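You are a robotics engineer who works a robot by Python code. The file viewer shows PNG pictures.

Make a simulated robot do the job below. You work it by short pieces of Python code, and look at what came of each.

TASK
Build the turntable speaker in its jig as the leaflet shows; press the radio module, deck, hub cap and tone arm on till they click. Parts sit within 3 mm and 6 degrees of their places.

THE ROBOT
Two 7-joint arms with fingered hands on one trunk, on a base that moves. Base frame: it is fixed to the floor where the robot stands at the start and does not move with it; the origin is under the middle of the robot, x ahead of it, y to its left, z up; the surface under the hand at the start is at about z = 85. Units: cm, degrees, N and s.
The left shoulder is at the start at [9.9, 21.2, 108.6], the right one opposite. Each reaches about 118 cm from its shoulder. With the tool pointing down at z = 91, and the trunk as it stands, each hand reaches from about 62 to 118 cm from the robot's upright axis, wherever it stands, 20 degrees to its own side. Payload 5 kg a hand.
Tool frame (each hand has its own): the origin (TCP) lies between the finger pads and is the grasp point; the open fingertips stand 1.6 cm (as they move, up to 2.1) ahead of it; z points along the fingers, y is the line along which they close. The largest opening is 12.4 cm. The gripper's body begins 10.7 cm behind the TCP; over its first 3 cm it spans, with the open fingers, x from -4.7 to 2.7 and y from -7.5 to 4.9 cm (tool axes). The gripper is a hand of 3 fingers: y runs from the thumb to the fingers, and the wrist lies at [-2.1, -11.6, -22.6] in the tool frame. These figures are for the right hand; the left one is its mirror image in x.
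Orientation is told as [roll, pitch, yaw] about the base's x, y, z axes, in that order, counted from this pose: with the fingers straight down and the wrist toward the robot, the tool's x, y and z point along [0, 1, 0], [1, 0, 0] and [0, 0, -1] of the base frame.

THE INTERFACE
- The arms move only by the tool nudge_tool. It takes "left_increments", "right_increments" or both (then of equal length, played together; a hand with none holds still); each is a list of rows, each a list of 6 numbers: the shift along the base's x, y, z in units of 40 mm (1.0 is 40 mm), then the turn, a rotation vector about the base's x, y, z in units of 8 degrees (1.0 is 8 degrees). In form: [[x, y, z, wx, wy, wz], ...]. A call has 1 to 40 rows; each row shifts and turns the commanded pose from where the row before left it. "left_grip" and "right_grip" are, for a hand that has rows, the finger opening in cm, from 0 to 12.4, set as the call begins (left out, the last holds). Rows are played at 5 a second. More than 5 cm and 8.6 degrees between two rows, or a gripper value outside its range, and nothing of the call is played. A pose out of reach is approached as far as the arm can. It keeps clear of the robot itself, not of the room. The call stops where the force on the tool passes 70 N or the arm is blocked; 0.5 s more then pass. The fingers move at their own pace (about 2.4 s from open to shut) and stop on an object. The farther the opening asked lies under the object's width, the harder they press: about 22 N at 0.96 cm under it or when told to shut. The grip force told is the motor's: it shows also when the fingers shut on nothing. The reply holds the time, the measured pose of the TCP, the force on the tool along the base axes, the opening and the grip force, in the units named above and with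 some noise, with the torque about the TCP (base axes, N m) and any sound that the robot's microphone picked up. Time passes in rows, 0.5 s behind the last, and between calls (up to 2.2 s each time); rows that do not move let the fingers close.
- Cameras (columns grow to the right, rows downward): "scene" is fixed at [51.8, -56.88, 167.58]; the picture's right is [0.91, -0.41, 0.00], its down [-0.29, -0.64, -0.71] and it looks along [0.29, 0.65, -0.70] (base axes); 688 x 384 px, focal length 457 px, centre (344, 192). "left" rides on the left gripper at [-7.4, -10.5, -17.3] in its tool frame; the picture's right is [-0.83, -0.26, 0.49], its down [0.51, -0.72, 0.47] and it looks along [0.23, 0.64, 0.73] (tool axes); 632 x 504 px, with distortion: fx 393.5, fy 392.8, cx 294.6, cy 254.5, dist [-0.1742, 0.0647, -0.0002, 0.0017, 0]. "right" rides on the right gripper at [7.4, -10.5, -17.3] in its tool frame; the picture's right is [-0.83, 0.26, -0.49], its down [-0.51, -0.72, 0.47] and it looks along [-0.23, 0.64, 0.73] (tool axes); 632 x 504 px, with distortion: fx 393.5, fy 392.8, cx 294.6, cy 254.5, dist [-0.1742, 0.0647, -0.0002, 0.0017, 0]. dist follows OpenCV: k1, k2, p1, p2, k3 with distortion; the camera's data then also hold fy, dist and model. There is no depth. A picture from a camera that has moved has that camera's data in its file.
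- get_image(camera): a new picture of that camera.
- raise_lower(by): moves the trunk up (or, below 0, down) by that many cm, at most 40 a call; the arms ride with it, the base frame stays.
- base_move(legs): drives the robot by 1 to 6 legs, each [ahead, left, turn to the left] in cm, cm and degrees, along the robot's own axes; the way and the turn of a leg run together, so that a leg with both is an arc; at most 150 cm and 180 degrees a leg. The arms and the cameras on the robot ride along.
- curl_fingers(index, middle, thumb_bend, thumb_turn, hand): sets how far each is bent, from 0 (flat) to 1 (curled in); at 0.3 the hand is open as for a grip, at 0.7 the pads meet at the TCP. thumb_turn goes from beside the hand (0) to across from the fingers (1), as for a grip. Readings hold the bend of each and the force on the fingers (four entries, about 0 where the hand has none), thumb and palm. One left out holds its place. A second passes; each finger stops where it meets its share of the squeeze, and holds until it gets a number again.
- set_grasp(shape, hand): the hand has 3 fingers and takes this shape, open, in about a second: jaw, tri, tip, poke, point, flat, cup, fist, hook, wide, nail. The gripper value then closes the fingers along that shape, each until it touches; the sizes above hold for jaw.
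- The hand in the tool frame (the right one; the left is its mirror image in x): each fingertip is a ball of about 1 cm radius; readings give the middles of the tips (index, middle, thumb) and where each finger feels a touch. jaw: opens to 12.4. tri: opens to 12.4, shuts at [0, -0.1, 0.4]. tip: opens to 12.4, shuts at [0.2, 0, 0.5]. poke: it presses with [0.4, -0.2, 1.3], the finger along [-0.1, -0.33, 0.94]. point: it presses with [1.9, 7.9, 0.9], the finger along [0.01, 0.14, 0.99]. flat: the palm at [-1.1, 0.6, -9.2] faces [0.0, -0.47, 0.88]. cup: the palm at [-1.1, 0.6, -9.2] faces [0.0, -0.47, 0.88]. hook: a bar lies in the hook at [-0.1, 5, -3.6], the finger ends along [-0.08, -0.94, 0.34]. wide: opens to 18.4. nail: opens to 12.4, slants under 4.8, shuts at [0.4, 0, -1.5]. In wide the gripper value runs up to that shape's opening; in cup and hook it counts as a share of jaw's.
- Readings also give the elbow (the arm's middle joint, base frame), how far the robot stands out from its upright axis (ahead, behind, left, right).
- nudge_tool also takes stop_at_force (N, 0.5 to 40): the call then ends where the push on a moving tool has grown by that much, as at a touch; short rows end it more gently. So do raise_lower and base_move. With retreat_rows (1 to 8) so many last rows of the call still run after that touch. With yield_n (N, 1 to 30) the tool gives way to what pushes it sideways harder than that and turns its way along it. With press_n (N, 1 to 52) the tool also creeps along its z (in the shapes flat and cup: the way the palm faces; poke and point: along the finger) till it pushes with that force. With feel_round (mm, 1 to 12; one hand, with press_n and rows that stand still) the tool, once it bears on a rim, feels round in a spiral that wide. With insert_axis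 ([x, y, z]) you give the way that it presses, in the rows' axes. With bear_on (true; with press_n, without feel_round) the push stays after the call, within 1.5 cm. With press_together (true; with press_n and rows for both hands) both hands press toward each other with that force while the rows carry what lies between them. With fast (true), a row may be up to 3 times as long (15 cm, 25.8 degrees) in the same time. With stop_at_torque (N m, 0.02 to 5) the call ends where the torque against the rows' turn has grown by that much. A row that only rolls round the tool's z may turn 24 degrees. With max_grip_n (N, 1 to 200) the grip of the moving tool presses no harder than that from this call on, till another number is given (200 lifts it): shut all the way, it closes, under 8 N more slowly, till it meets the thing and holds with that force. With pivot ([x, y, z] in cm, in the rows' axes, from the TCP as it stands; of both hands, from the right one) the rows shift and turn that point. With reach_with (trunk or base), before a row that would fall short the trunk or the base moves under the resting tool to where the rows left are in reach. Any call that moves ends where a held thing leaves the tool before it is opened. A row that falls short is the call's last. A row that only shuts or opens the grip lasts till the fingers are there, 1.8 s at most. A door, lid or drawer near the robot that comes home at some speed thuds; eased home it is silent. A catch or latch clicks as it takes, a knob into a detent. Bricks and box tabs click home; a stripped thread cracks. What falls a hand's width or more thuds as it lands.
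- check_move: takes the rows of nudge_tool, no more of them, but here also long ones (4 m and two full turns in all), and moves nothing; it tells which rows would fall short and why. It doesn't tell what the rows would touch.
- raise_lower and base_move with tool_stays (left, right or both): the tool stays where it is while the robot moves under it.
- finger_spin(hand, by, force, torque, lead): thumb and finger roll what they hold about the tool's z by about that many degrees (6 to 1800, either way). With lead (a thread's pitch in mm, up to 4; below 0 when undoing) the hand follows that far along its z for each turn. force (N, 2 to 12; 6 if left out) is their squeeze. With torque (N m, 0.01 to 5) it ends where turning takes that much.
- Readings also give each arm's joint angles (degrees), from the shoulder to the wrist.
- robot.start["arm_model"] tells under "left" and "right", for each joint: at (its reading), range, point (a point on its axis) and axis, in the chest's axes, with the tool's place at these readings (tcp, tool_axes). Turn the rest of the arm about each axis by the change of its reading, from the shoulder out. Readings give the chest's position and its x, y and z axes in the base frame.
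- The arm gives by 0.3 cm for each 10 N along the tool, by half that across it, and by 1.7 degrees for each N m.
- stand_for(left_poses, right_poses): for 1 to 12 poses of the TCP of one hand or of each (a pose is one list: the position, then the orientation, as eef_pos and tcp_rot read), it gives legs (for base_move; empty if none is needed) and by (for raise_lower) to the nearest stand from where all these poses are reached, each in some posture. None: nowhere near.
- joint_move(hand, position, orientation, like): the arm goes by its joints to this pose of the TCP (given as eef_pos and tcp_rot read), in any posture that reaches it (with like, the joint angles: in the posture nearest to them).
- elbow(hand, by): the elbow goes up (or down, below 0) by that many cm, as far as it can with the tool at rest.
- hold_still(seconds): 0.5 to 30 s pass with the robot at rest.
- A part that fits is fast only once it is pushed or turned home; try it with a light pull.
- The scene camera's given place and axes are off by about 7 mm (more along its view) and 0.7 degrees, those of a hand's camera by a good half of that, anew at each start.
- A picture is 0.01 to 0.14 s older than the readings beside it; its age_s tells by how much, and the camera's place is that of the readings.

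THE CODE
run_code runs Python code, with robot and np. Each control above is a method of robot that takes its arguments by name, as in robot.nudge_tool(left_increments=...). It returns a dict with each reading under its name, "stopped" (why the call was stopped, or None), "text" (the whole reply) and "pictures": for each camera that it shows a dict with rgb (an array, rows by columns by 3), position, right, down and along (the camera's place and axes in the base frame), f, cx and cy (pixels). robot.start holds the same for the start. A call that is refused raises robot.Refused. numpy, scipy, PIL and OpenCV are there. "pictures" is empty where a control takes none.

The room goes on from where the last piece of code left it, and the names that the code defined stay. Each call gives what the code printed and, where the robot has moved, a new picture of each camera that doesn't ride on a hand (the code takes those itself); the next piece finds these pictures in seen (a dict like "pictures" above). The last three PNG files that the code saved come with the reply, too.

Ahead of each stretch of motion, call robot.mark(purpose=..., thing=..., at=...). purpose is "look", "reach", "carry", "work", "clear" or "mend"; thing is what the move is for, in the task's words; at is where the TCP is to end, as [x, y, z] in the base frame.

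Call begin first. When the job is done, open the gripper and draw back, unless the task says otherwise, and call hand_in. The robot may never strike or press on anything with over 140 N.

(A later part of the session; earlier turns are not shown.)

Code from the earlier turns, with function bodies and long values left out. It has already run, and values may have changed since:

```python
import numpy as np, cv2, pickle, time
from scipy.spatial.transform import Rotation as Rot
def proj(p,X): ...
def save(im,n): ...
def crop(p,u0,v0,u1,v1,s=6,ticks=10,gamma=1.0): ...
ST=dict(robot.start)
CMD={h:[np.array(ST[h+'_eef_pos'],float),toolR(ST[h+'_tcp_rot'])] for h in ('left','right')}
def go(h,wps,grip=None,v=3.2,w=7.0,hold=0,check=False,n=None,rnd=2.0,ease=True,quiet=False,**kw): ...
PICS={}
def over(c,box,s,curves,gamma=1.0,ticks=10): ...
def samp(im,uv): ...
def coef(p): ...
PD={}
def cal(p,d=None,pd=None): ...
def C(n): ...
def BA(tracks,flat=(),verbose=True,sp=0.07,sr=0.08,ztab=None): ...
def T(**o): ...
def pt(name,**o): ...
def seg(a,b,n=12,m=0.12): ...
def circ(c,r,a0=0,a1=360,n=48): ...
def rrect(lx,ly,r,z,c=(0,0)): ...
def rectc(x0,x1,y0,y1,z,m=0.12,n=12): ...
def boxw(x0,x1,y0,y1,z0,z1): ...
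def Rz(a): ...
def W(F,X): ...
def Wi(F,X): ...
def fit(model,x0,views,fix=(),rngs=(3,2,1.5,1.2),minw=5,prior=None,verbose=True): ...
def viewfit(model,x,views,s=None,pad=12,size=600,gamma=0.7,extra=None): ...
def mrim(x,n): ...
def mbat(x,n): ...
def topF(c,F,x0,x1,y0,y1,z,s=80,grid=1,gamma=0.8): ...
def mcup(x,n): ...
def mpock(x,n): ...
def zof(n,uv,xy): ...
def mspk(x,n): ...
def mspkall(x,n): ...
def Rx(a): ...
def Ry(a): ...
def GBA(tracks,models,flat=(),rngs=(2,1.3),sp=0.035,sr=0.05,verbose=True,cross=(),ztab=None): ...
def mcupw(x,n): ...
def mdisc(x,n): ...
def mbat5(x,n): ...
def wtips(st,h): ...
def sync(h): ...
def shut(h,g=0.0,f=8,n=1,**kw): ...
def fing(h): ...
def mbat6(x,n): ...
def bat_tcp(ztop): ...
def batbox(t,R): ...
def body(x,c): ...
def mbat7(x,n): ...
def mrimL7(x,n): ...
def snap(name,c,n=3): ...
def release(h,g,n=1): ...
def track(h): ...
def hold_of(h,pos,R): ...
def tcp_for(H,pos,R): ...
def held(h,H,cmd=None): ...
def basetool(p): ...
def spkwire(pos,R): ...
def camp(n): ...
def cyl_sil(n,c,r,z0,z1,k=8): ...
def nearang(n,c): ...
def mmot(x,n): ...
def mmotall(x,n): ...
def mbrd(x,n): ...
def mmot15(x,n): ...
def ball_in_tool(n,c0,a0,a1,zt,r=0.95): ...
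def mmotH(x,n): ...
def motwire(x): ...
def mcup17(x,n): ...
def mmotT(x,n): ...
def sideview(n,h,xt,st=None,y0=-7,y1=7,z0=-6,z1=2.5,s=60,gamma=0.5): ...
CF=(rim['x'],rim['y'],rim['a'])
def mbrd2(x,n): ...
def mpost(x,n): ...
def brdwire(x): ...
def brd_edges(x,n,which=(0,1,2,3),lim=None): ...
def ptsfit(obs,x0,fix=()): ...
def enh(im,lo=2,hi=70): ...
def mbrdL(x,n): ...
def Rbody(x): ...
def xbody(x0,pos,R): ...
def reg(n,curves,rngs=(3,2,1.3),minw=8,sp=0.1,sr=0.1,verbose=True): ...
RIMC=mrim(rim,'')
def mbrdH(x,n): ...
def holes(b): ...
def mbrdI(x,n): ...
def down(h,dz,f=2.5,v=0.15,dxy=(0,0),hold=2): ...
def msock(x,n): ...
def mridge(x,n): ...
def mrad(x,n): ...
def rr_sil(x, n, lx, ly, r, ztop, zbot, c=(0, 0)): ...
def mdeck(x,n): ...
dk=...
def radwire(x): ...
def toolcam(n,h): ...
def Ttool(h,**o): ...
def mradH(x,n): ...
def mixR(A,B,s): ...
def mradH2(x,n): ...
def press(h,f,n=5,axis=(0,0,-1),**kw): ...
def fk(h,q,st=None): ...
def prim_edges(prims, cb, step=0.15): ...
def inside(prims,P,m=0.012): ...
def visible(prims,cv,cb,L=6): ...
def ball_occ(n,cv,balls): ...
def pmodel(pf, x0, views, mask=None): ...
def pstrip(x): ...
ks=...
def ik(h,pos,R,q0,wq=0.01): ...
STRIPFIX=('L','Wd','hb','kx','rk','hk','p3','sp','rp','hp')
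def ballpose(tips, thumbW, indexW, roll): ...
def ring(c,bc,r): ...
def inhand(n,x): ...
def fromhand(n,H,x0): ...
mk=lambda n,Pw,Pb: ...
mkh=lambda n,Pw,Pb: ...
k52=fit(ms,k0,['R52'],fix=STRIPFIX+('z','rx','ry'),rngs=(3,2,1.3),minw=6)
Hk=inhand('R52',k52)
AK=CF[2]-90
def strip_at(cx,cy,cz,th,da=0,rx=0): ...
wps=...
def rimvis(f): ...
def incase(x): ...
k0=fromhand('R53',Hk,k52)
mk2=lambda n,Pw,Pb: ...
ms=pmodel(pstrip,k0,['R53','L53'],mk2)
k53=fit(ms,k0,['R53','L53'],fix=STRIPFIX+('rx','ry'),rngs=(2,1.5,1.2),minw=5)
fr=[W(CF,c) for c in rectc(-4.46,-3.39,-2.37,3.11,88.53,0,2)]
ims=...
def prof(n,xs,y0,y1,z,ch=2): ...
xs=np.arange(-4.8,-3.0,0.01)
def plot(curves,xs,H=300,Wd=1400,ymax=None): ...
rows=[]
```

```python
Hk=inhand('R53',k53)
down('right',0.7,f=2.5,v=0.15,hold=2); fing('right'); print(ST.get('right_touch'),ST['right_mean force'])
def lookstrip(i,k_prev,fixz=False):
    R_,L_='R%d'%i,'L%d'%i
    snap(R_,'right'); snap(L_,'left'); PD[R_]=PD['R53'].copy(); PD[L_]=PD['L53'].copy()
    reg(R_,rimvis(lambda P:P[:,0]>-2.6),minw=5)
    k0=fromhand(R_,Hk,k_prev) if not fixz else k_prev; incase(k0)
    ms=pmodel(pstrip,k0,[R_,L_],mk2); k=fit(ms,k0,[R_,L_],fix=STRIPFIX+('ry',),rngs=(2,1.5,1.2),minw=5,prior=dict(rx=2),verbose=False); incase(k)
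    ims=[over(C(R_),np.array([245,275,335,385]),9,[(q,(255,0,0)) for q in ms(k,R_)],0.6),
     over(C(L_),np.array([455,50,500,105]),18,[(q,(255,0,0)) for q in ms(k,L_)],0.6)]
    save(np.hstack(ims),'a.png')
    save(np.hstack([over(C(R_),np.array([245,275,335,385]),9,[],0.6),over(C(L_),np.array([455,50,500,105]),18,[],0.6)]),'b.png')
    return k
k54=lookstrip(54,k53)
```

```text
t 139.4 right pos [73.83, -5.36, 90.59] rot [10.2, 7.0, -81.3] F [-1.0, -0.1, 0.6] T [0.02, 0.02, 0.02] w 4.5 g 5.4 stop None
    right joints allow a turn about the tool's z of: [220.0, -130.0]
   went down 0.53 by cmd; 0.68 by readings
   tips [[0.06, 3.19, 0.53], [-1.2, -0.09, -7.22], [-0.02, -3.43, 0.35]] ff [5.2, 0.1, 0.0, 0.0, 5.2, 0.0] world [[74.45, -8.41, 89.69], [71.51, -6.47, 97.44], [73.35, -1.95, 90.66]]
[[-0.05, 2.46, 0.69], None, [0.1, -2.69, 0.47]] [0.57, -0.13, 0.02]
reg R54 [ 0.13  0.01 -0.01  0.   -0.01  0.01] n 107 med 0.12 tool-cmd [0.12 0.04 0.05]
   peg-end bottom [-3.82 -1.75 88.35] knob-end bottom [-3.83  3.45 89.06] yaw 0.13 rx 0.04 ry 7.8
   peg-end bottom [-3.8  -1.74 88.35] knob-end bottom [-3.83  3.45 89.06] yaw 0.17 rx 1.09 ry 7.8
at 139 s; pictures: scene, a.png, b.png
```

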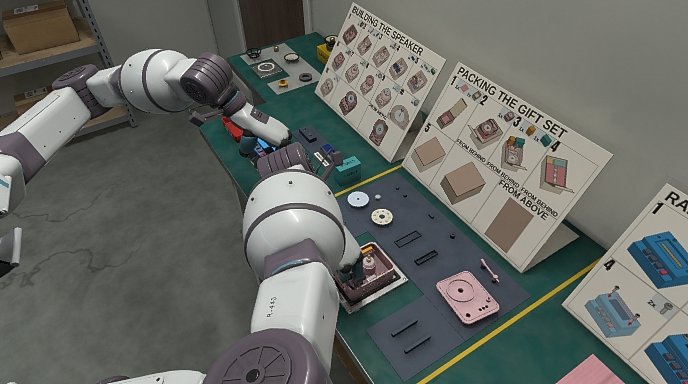

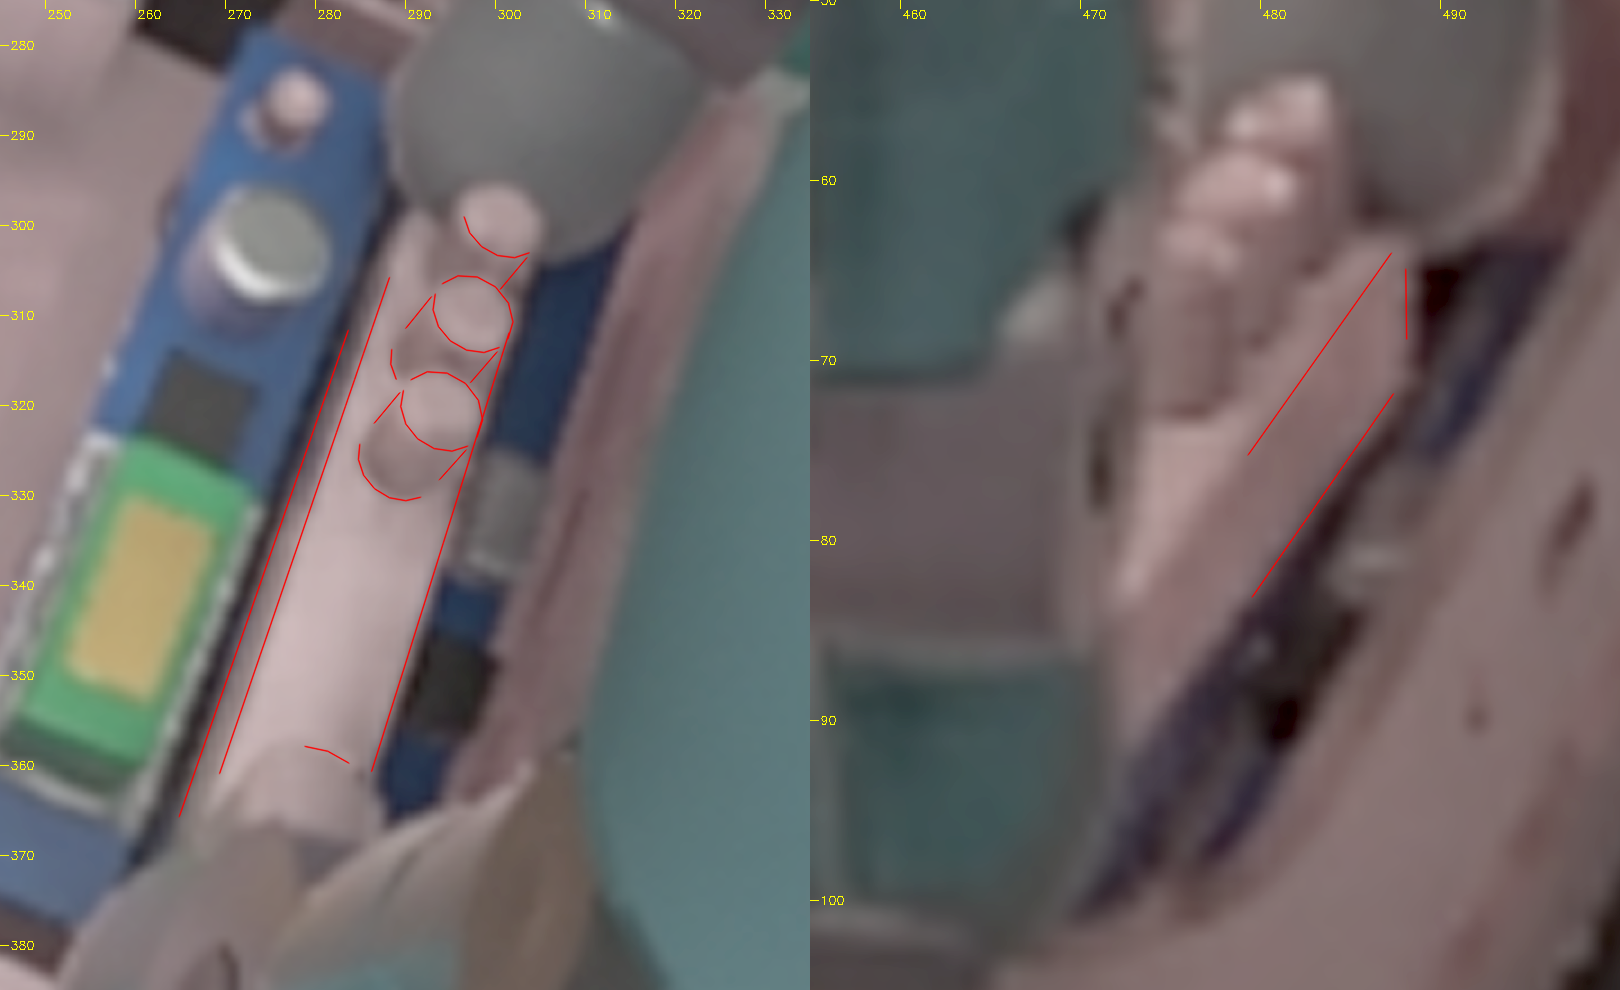

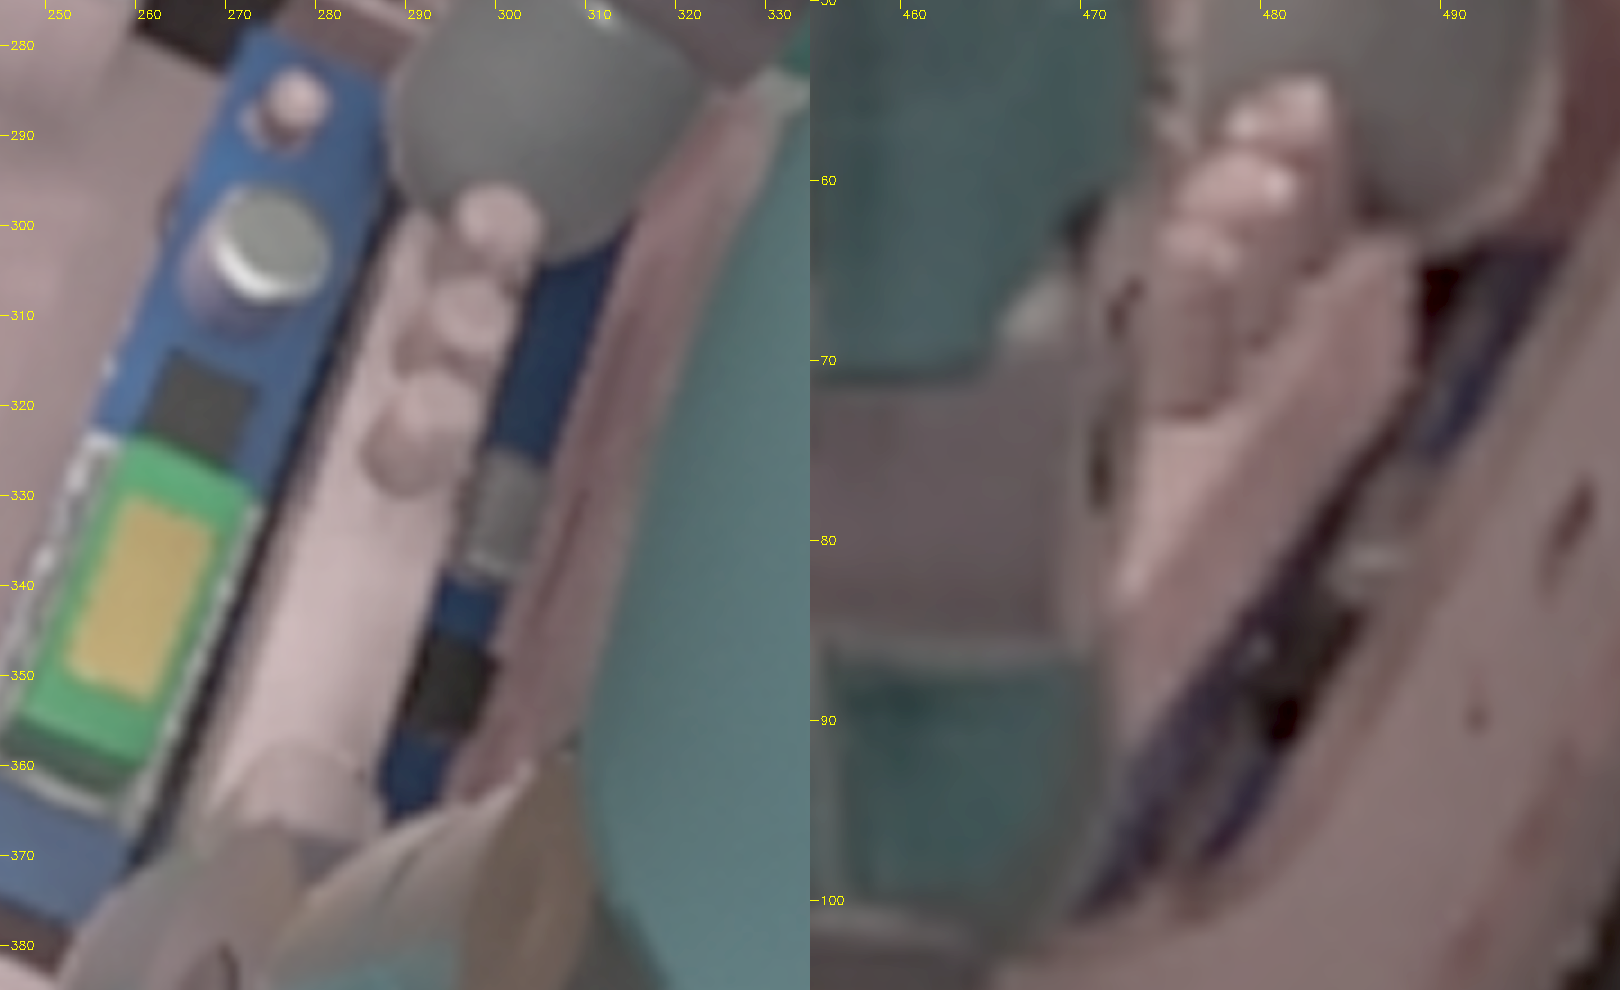

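```python
dxy=(Rz(CF[2])@[-0.065,0,0])[:2]
go('right',[(CMD['right'][0]+[dxy[0],dxy[1],-0.02],None)],n=1,ease=False,quiet=True)
down('right',0.28,f=2.0,v=0.07,hold=3); fing('right'); print(ST.get('right_touch'),ST['right_mean force'])
k55=lookstrip(55,k54)
```

```text
t 141.2 right pos [73.67, -5.3, 90.47] rot [10.2, 7.0, -81.3] F [0.7, -0.1, 1.0] T [-0.01, -0.02, 0.02] w 4.48 g 6.3 stop stopped in row 4 (right hand): the force on the tool changed by as much as was asked; the commanded pose now lies on the row's line, as far along as the tool got
    right joints allow a turn about the tool's z of: [220.0, -130.0] | stopped in row 4 (right hand): the force on the tool changed by as much as was asked; the commanded pose now lies on the row's line, as far along as the tool got
   went down -0.07 by cmd; 0.03 by readings
   tips [[0.06, 3.19, 0.53], [-1.2, -0.09, -7.22], [-0.02, -3.43, 0.35]] ff [6.6, 0.1, 0.1, 0.0, 5.8, 0.1] world [[74.29, -8.35, 89.57], [71.35, -6.41, 97.32], [73.19, -1.89, 90.54]]
Traceback (most recent call last):
  File "code105", line 3, in <module>
    down('right',0.28,f=2.0,v=0.07,hold=3); fing('right'); print(ST.get('right_touch'),ST['right_mean force'])
                                                                                       ~~^^^^^^^^^^^^^^^^^^^^
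KeyError: 'right_mean force'
at 141 s; pictures: scene
```

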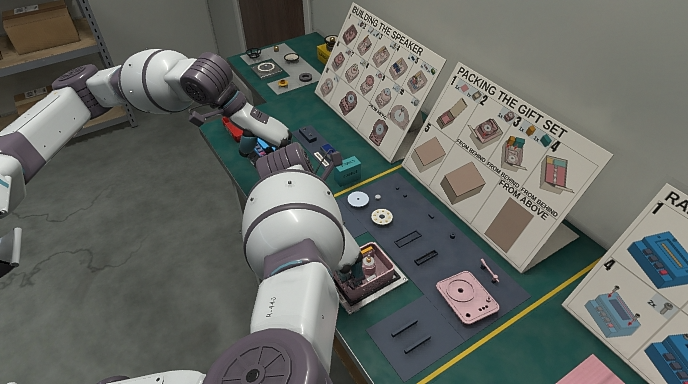

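```python
print(ST.get('right_touch'))
k55=lookstrip(55,k54)
```

```text
[[-0.03, 2.62, 0.8], None, [0.09, -2.67, 0.37]]
reg R55 [ 0.12  0.03 -0.01  0.   -0.01  0.02] n 108 med 0.11 tool-cmd [ 0.07  0.07 -0.  ]
   peg-end bottom [-3.94 -1.71 88.34] knob-end bottom [-3.95  3.49 89.05] yaw 0.14 rx 0.03 ry 7.8
   peg-end bottom [-3.89 -1.69 88.37] knob-end bottom [-3.95  3.51 89.08] yaw 0.4 rx 1.53 ry 7.8
at 141 s; pictures: a.png, b.png
```

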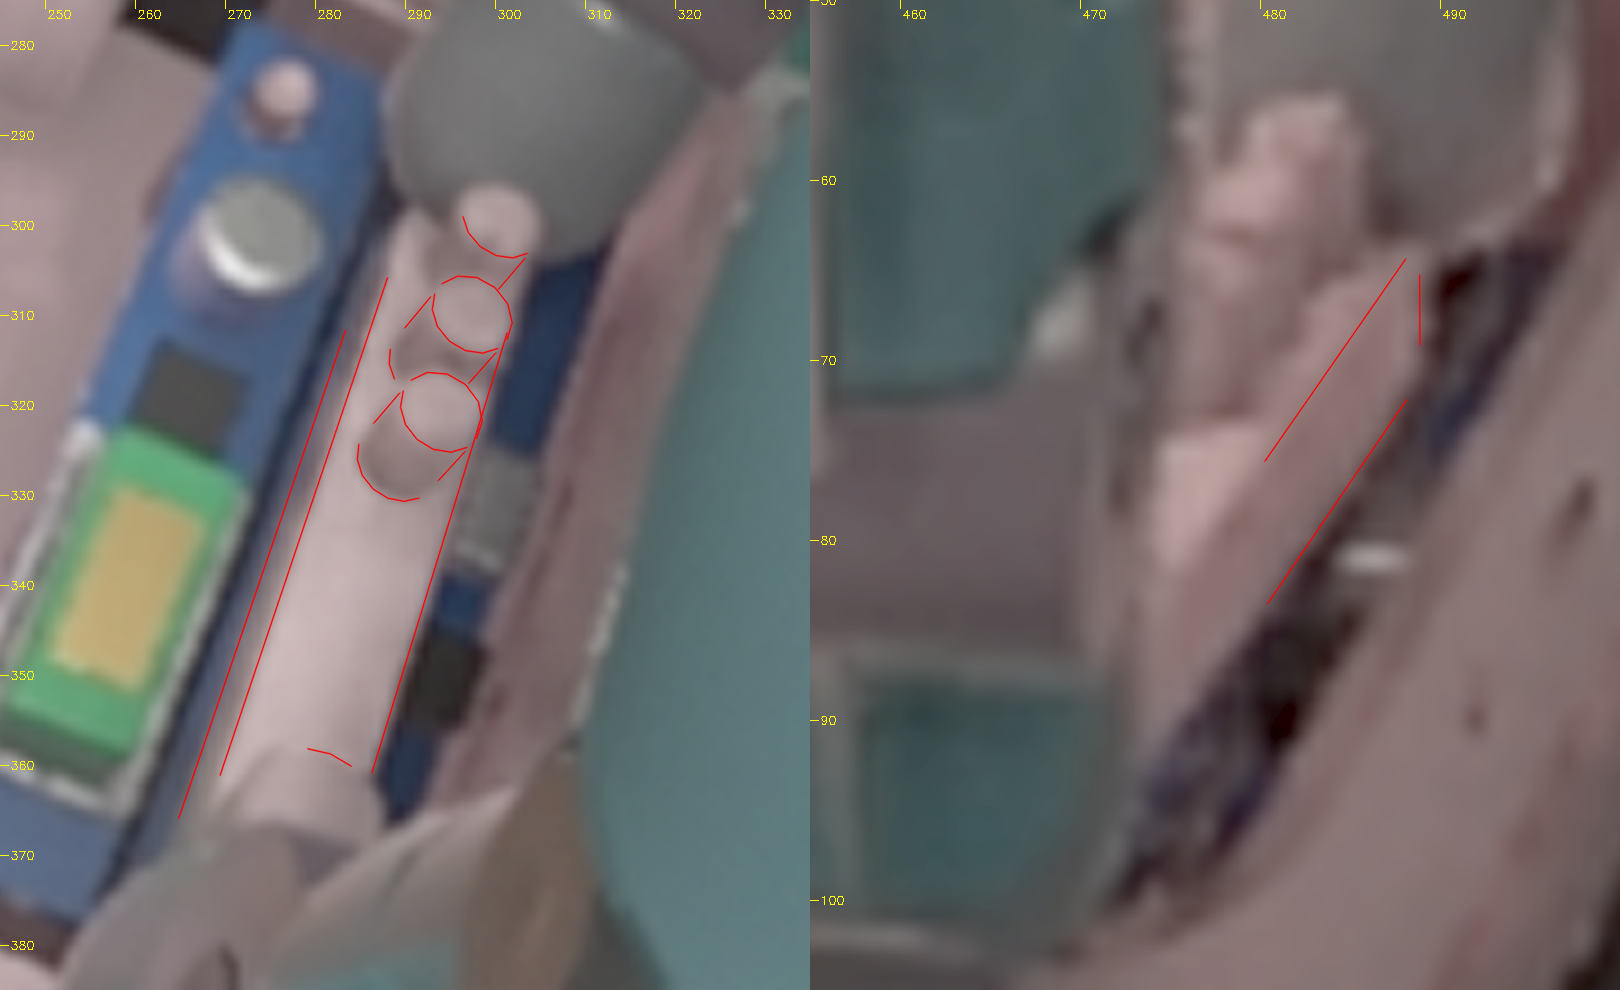

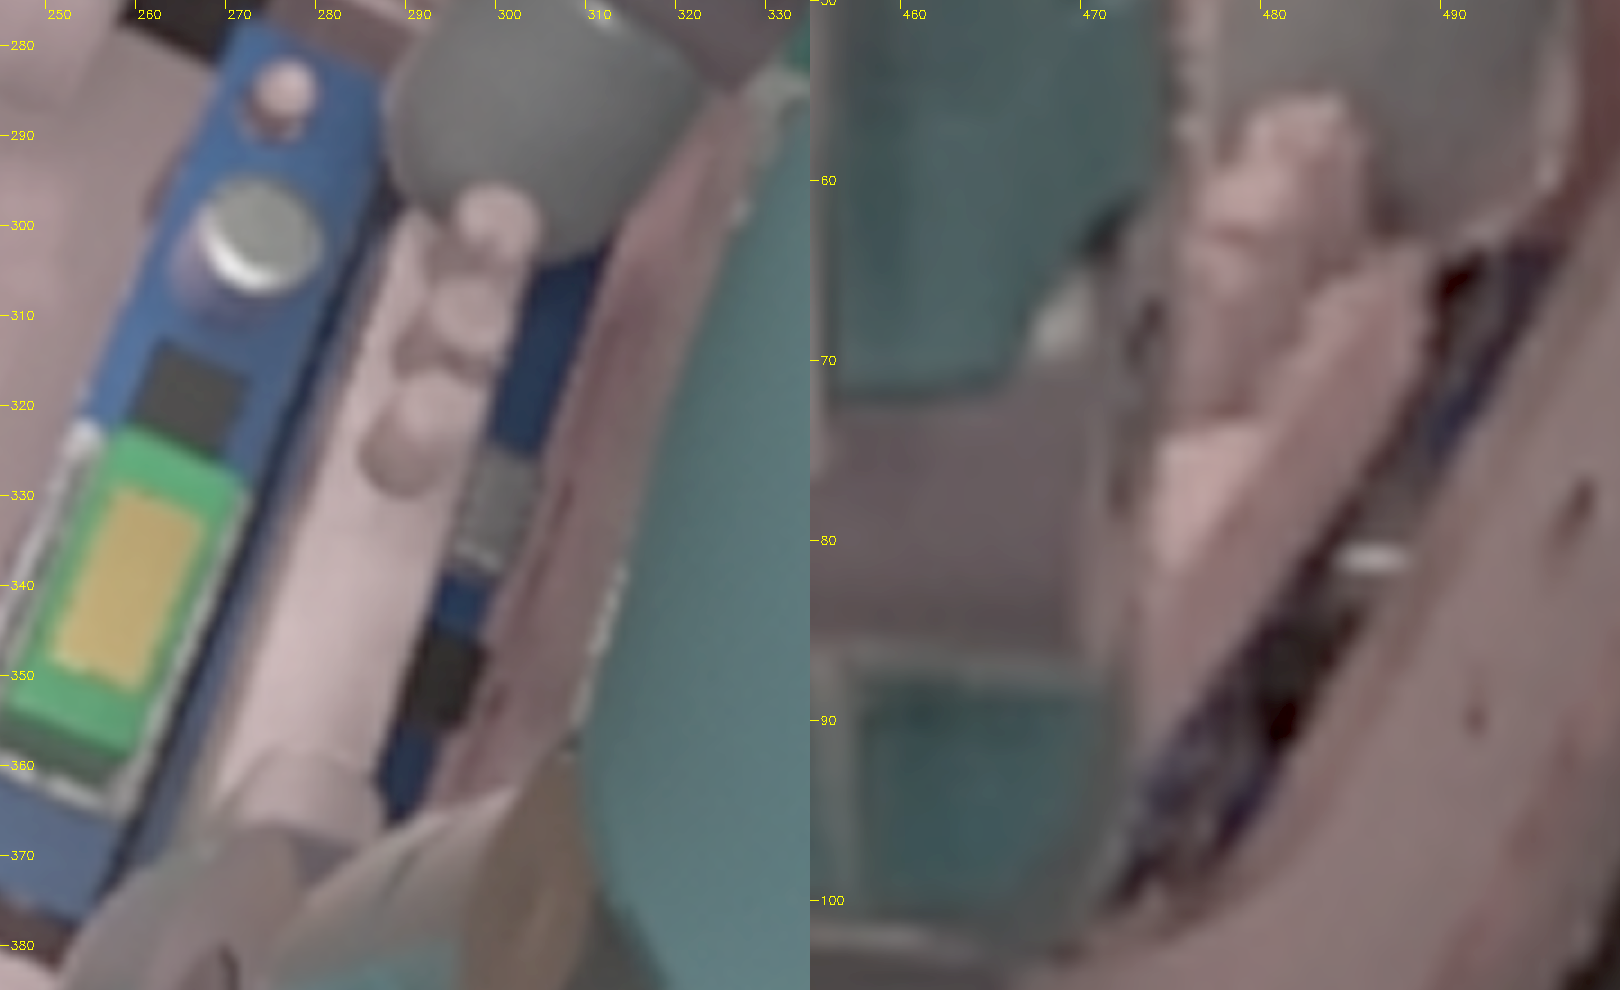

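```python
xs2=np.arange(-2.6,-1.2,0.01)
rows=[]
for n in ('L42','L40','R42','R53'):
    cs=[]
    for (y0,y1),col in (((-3.2,-2.2),(255,0,0)),((-0.5,0.1),(0,150,0))):
        p=prof(n,xs2,y0,y1,88.25); cs.append((p[:,2]-p[:,0]+60,col,'%s %g'%(n,y0)))
    rows.append(plot(cs,xs2,H=220,ymax=160))
save(np.vstack(rows),'a.png')
ims=[topF(C(n),CF,-5,-1.2,-3.8,0.8,88.25,s=150,grid=0.5,gamma=0.6) for n in ('L42','L40','R42','R53')]
save(np.vstack([np.hstack(ims[:2]),np.hstack(ims[2:])]),'b.png')
print([Wi(CF,C(n)['position']).round(1) for n in ('L42','L40','R42','R53')])
```

```text
[array([-12.3,  -5.7, 109. ]), array([-13.9,  -5.7, 104.5]), array([-16.1, -16.9, 113.1]), array([ -0.2,   9. , 110.9])]
at 141 s; pictures: a.png, b.png
```

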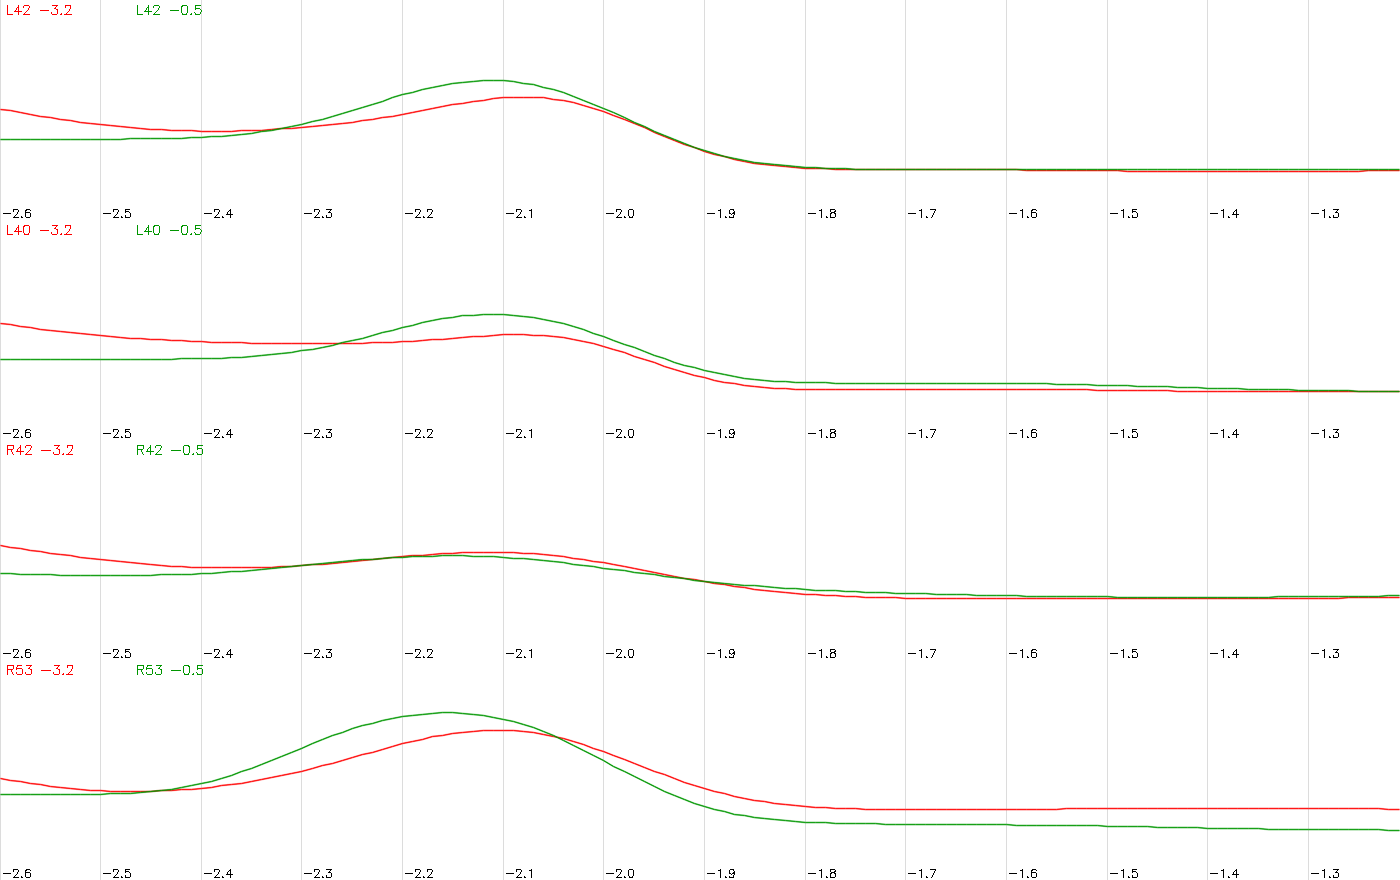

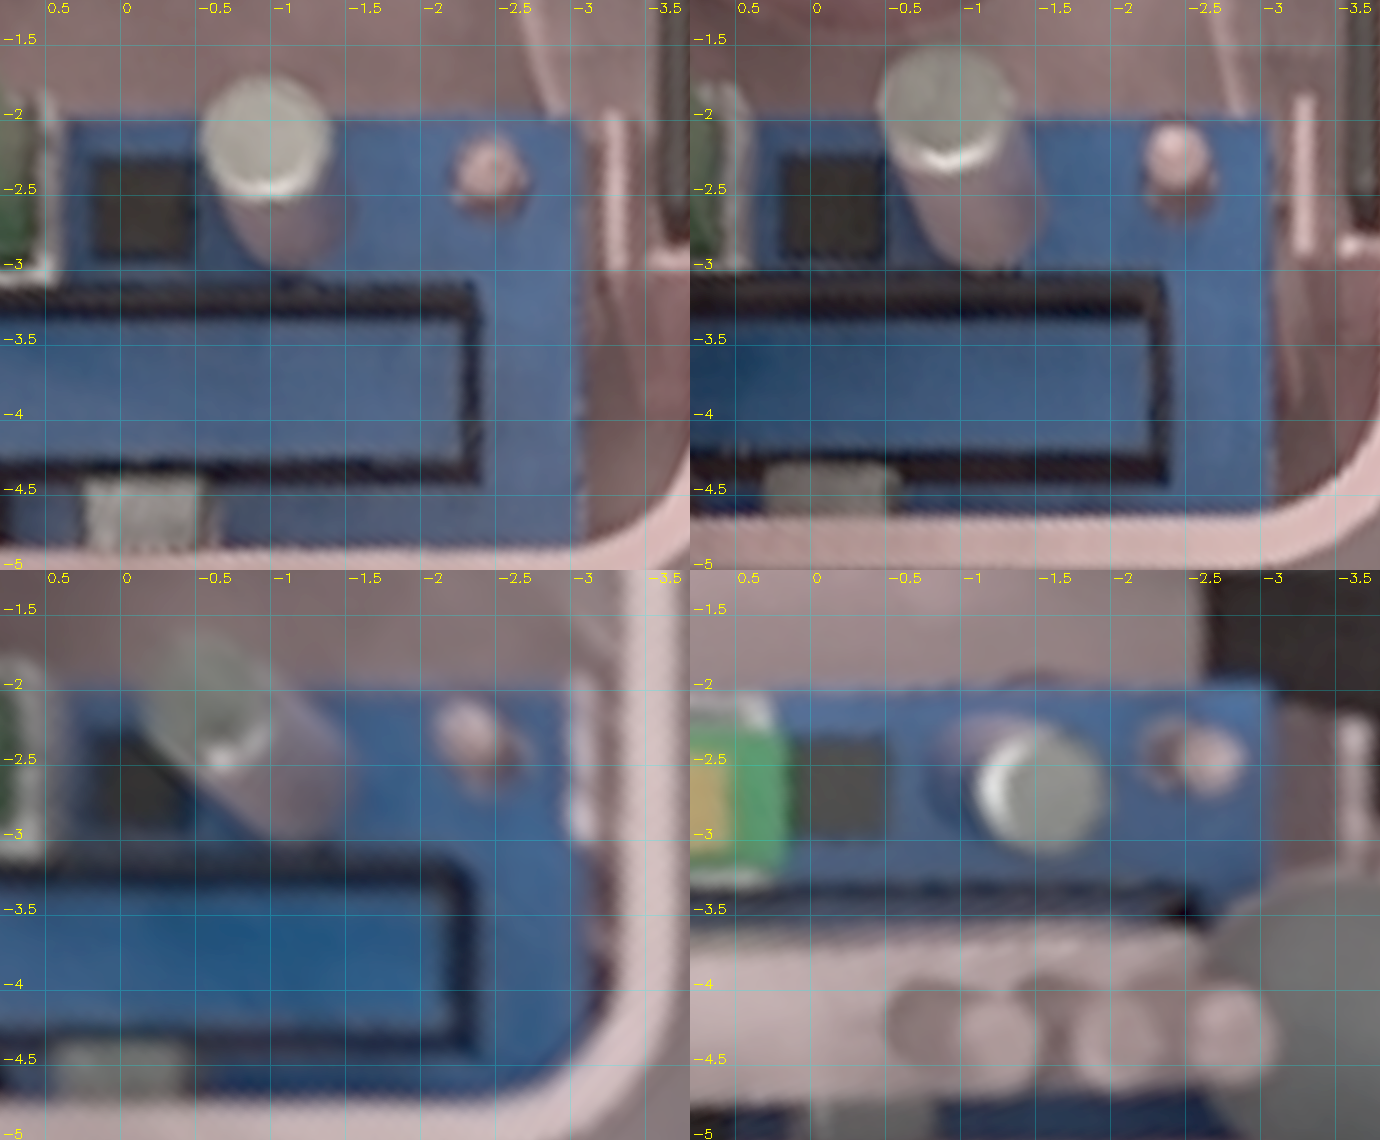

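```python
t,Rt=CMD['right']
pv=body(k55,[ks['L']/2,0,-ks['hb']])
Q=Rz(-0.4); t2=pv+Q@(t-pv)+Rz(CF[2])@[0.04,0,0]; print(t2-t)
go('right',[(t2,Q@Rt)],n=1,ease=False,quiet=True)
robot.mark(purpose='carry',thing='key strip',at=t2.tolist())
release('right',5.5,n=2); fing('right'); print(ST.get('right_touch'))
snap('R56','right'); snap('L56','left'); PD['R56']=PD['R55'].copy(); PD['L56']=PD['L53'].copy()
reg('R56',rimvis(lambda P:P[:,0]>-2.6),minw=5)
pS,RS=strip_at(-3.88,-1.68,88.3,3); k0=xbody(k55,pS,RS)
ms=pmodel(pstrip,k0,['R56','L56'],mk2); k56=fit(ms,k0,['R56','L56'],fix=STRIPFIX,rngs=(3,2,1.5,1.2),minw=5,prior=dict(rx=2,ry=2),verbose=False); incase(k56)
def sstrip(R_,L_,ms,k):
    ims=[over(C(R_),np.array([245,275,335,385]),9,[(q,(255,0,0)) for q in ms(k,R_)],0.6),
     over(C(L_),np.array([455,50,500,105]),18,[(q,(255,0,0)) for q in ms(k,L_)],0.6)]
    save(np.hstack(ims),'a.png')
sstrip('R56','L56',ms,k56)
tt_,Rr_=C('R56')['tool']; print(Wi(CF,tt_+np.array(ST['right_fingertips'])@Rr_.T))
```

```text
[0.05 0.01 0.  ]
t 142.9 right pos [73.84, -5.27, 90.56] rot [10.2, 7.0, -81.8] F [0.4, 1.4, 0.5] T [-0.02, 0.03, -0.02] w 5.45 g 0.0 stop None
    right joints allow a turn about the tool's z of: [220.0, -130.0]
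   tips [[0.07, 3.75, 0.48], [-1.21, -0.46, -6.59], [0.04, -3.84, 0.36]] ff [0.6, 0.0, 0.1, 0.0, 0.0, 0.1] world [[74.52, -8.88, 89.65], [71.55, -5.91, 96.84], [73.39, -1.44, 90.68]]
[[0.04, 4.7, 0.47], None, None]
reg R56 [ 0.15  0.08 -0.04  0.01 -0.01  0.02] n 106 med 0.11 tool-cmd [ 0.14  0.13 -0.  ]
   peg-end bottom [-3.85 -1.75 88.32] knob-end bottom [-3.8   3.49 88.66] yaw -0.65 rx 0.84 ry 3.69
[[-3.78 -2.99 89.55]
 [-6.27  0.39 96.75]
 [-3.78  4.53 90.59]]
at 143 s; pictures: scene, a.png
```

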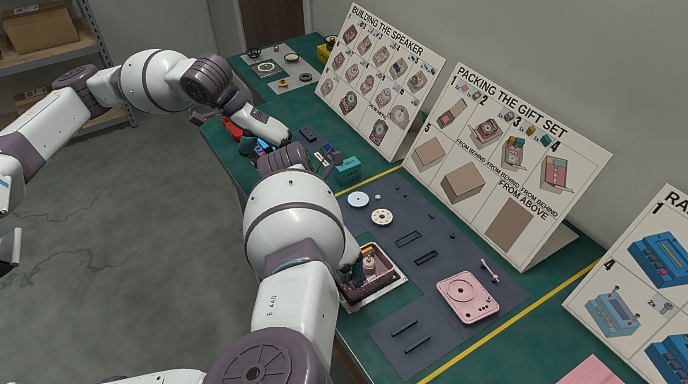

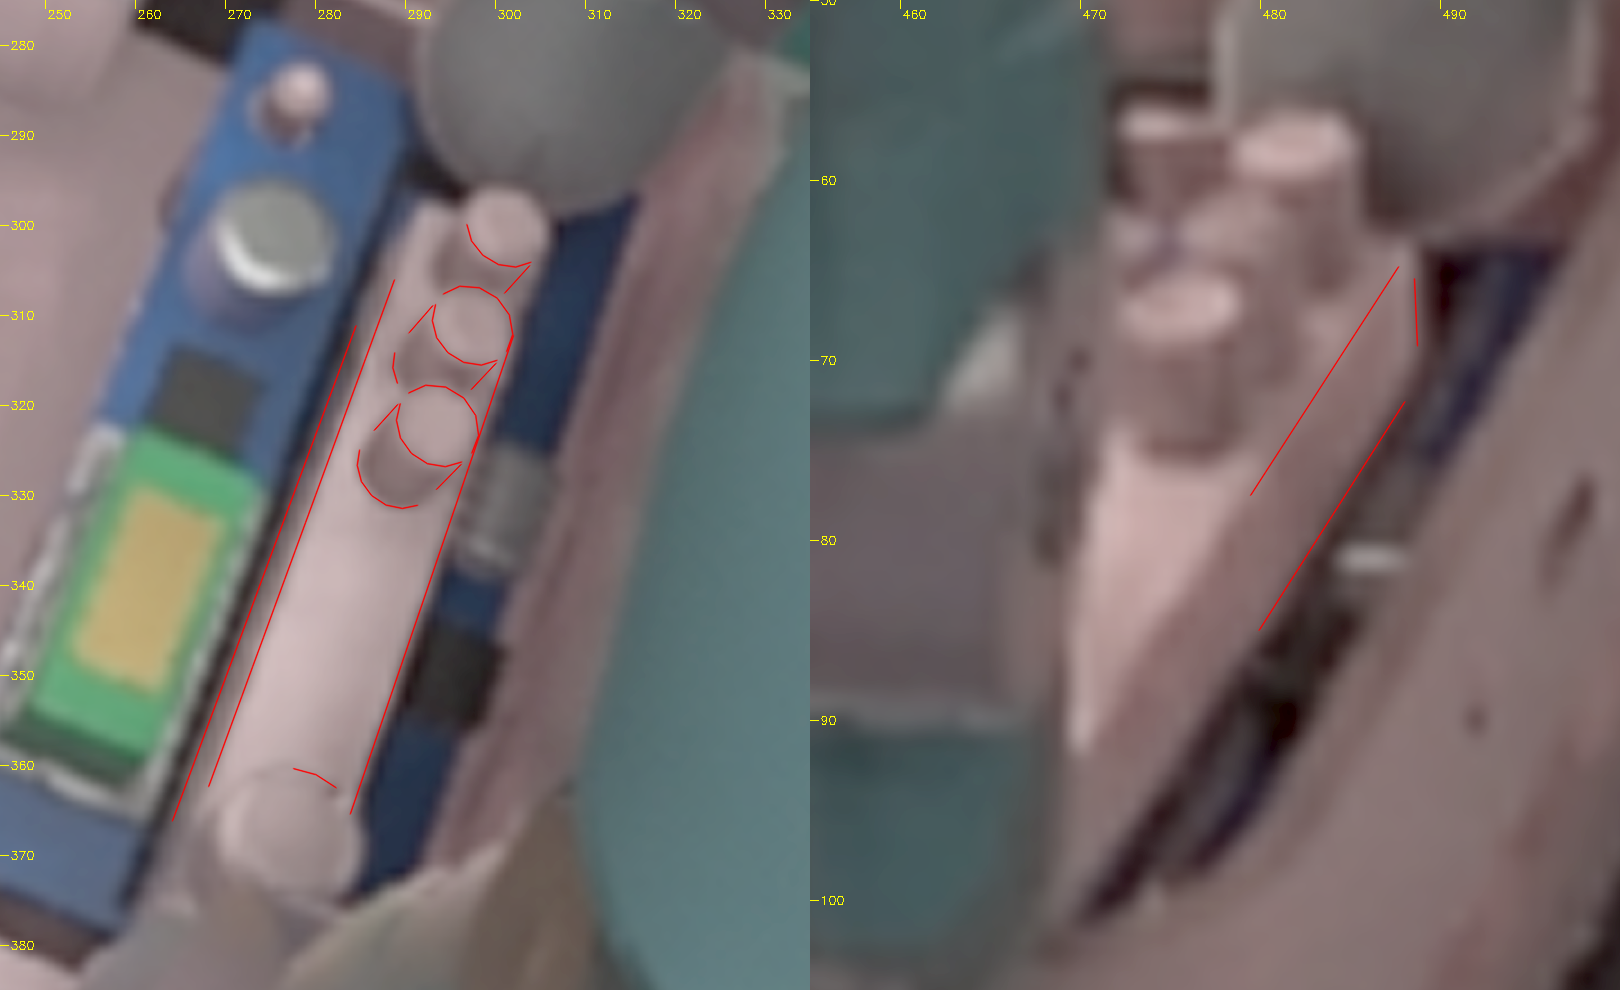

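```python
t,Rt=CMD['right']; thb=t+Rt@np.array([0.0,-3.86,0.37])
ax=Rz(CF[2])@[1,0,0]; Q=Rot.from_rotvec(np.radians(-7.5)*ax).as_matrix()
t1=thb+Q@(t-thb)+[0,0,0.15]; R1=Q@Rt
print(Wi(CF,t1+np.array(ST['right_fingertips'])@R1.T))
t2=t1+Rz(CF[2])@[-0.05,-0.74,0]
robot.mark(purpose='work',thing='key strip',at=t2.tolist())
go('right',[(t1,R1),(t2,R1)],v=0.25,w=2.5,rnd=0.15,ease=False,stop_at_force=3,hold=2); fing('right'); print(ST.get('right_touch'))
snap('R57','right'); snap('L57','left'); PD['R57']=PD['R55'].copy(); PD['L57']=PD['L53'].copy()
reg('R57',rimvis(lambda P:P[:,0]>-2.6),minw=5)
pS,RS=strip_at(-3.86,-2.23,88.3,1); k0=xbody(k55,pS,RS)
ms=pmodel(pstrip,k0,['R57','L57'],mk2); k57=fit(ms,k0,['R57','L57'],fix=STRIPFIX,rngs=(3,2,1.5,1.2),minw=5,prior=dict(rx=2,ry=2),verbose=False); incase(k57)
sstrip('R57','L57',ms,k57)
tt_,Rr_=C('R57')['tool']; print(Wi(CF,tt_+np.array(ST['right_fingertips'])@Rr_.T))
```

```text
[[-3.95 -3.16 90.69]
 [-6.43  1.11 97.39]
 [-3.92  4.43 90.76]]
t 144.7 right pos [73.85, -6.03, 91.03] rot [10.6, -0.2, -81.8] F [0.5, 0.1, -0.2] T [-0.02, -0.02, 0.0] w 5.41 g 0.0 stop None
    right joints allow a turn about the tool's z of: [210.0, -130.0]
   tips [[0.07, 3.75, 0.48], [-1.33, -0.38, -5.63], [0.04, -3.84, 0.36]] ff [0.1, 0.0, 0.1, 0.1, 0.1, 0.0] world [[74.54, -9.72, 90.58], [71.47, -5.97, 96.32], [73.41, -2.22, 90.67]]
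None
reg R57 [ 0.15  0.13  0.    0.01 -0.01 -0.03] n 112 med 0.12 tool-cmd [ 0.12  0.17 -0.02]
   peg-end bottom [-3.82 -2.15 88.44] knob-end bottom [-3.88  3.09 88.3 ] yaw 0.67 rx 2.14 ry -1.55
[[-3.84 -3.75 90.66]
 [-6.32  0.42 96.4 ]
 [-3.84  3.84 90.75]]
at 145 s; pictures: scene, a.png
```

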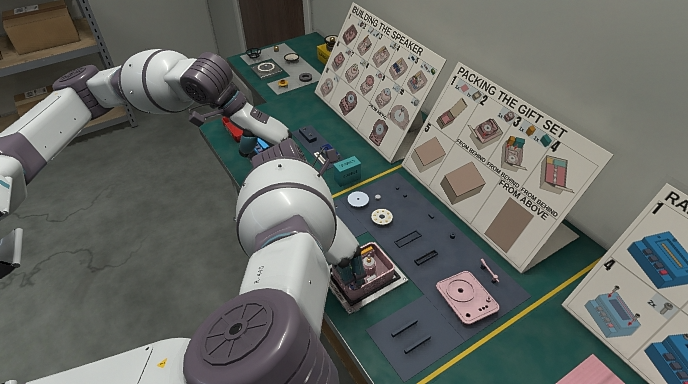

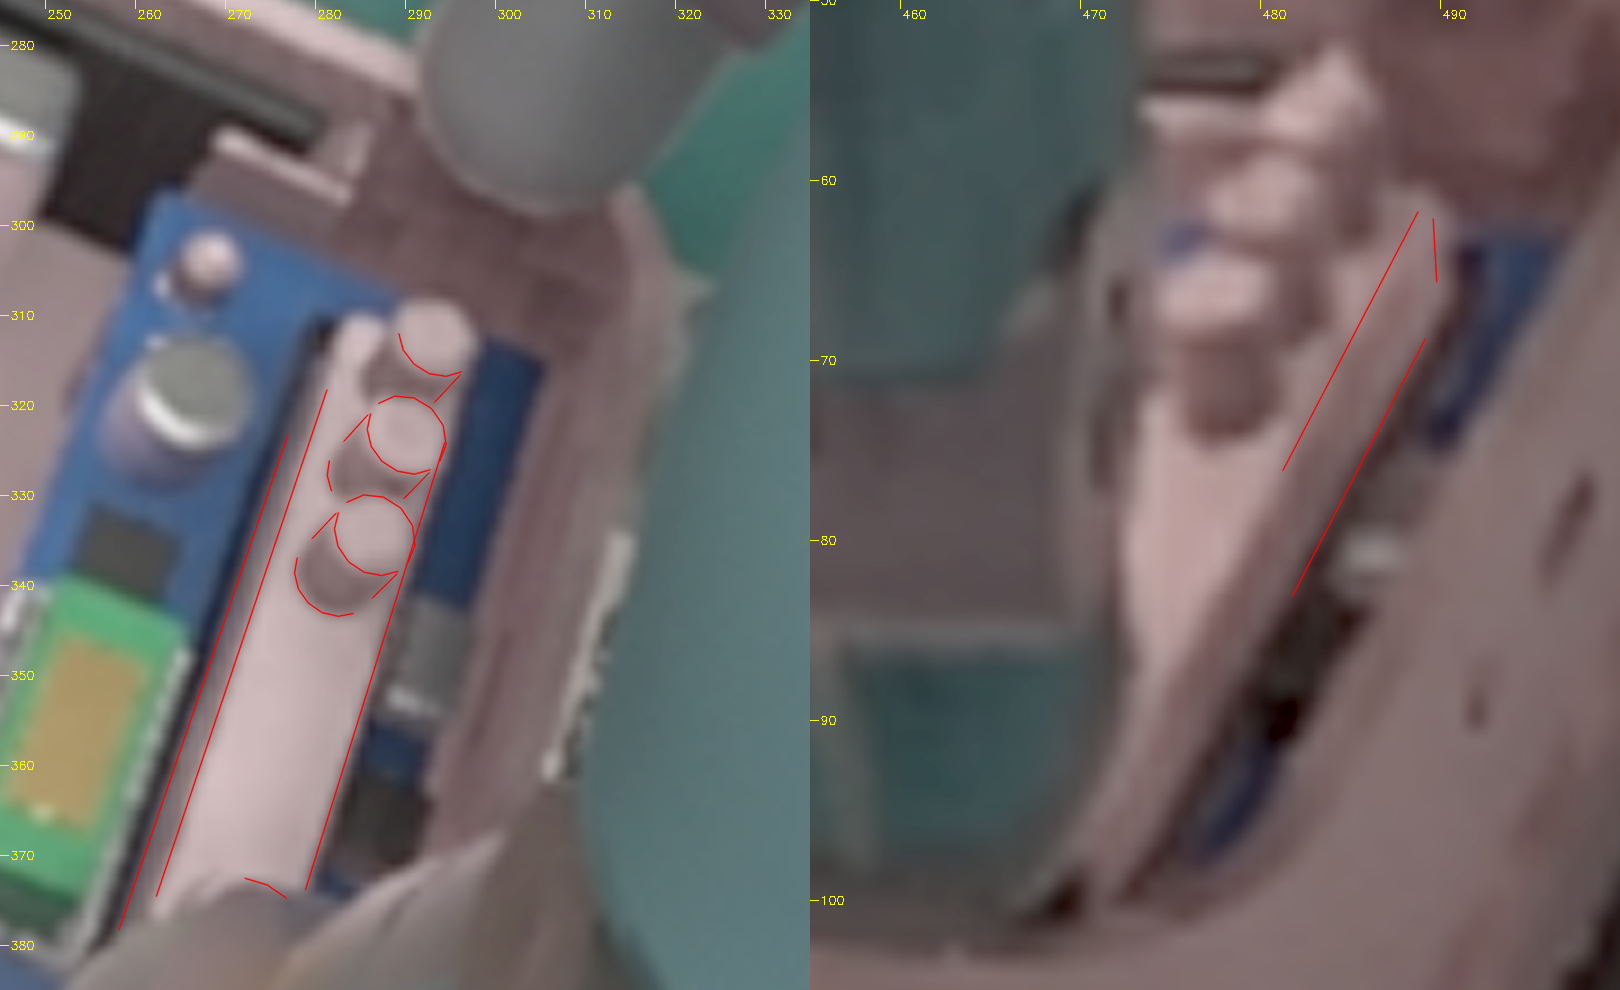

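```python
print(dk)
D0=np.array([dk['x'],dk['y'],dk['z']])
ims=[]
for n in ('L40','L34','R53','R45','L17','L5'):
    c=C(n); uv=proj(c,np.array([D0]))[0]; hw=95 if n!='R45' else 80
    im=crop(c,uv[0]-hw,uv[1]-hw*0.8,uv[0]+hw,uv[1]+hw*0.8,330/hw,20,0.6); ims.append(im[:520,:650])
save(np.vstack([np.hstack(ims[:3]),np.hstack(ims[3:])]),'a.png')
```

```text
{'x': np.float64(94.91642885896758), 'y': np.float64(-18.981019104266032), 'a': np.float64(90.85754840294986), 'z': np.float64(86.24306646322793), 'rx': np.float64(-0.5696812062247115), 'ry': np.float64(4.461138276037631), 'lx': np.float64(11.19442835259645), 'ly': np.float64(8.58588298873725), 'r': np.float64(1.307765209246766), 'cx': np.float64(1.6571188115958744), 'cy': np.float64(0.34022082762510353), 'rh': np.float64(0.5749015759306203), 'kx': np.float64(-3.9476104355479573), 'ky': np.float64(2.5369439025666343), 'rk': np.float64(0.4760540942366411)}
at 145 s; pictures: a.png
```

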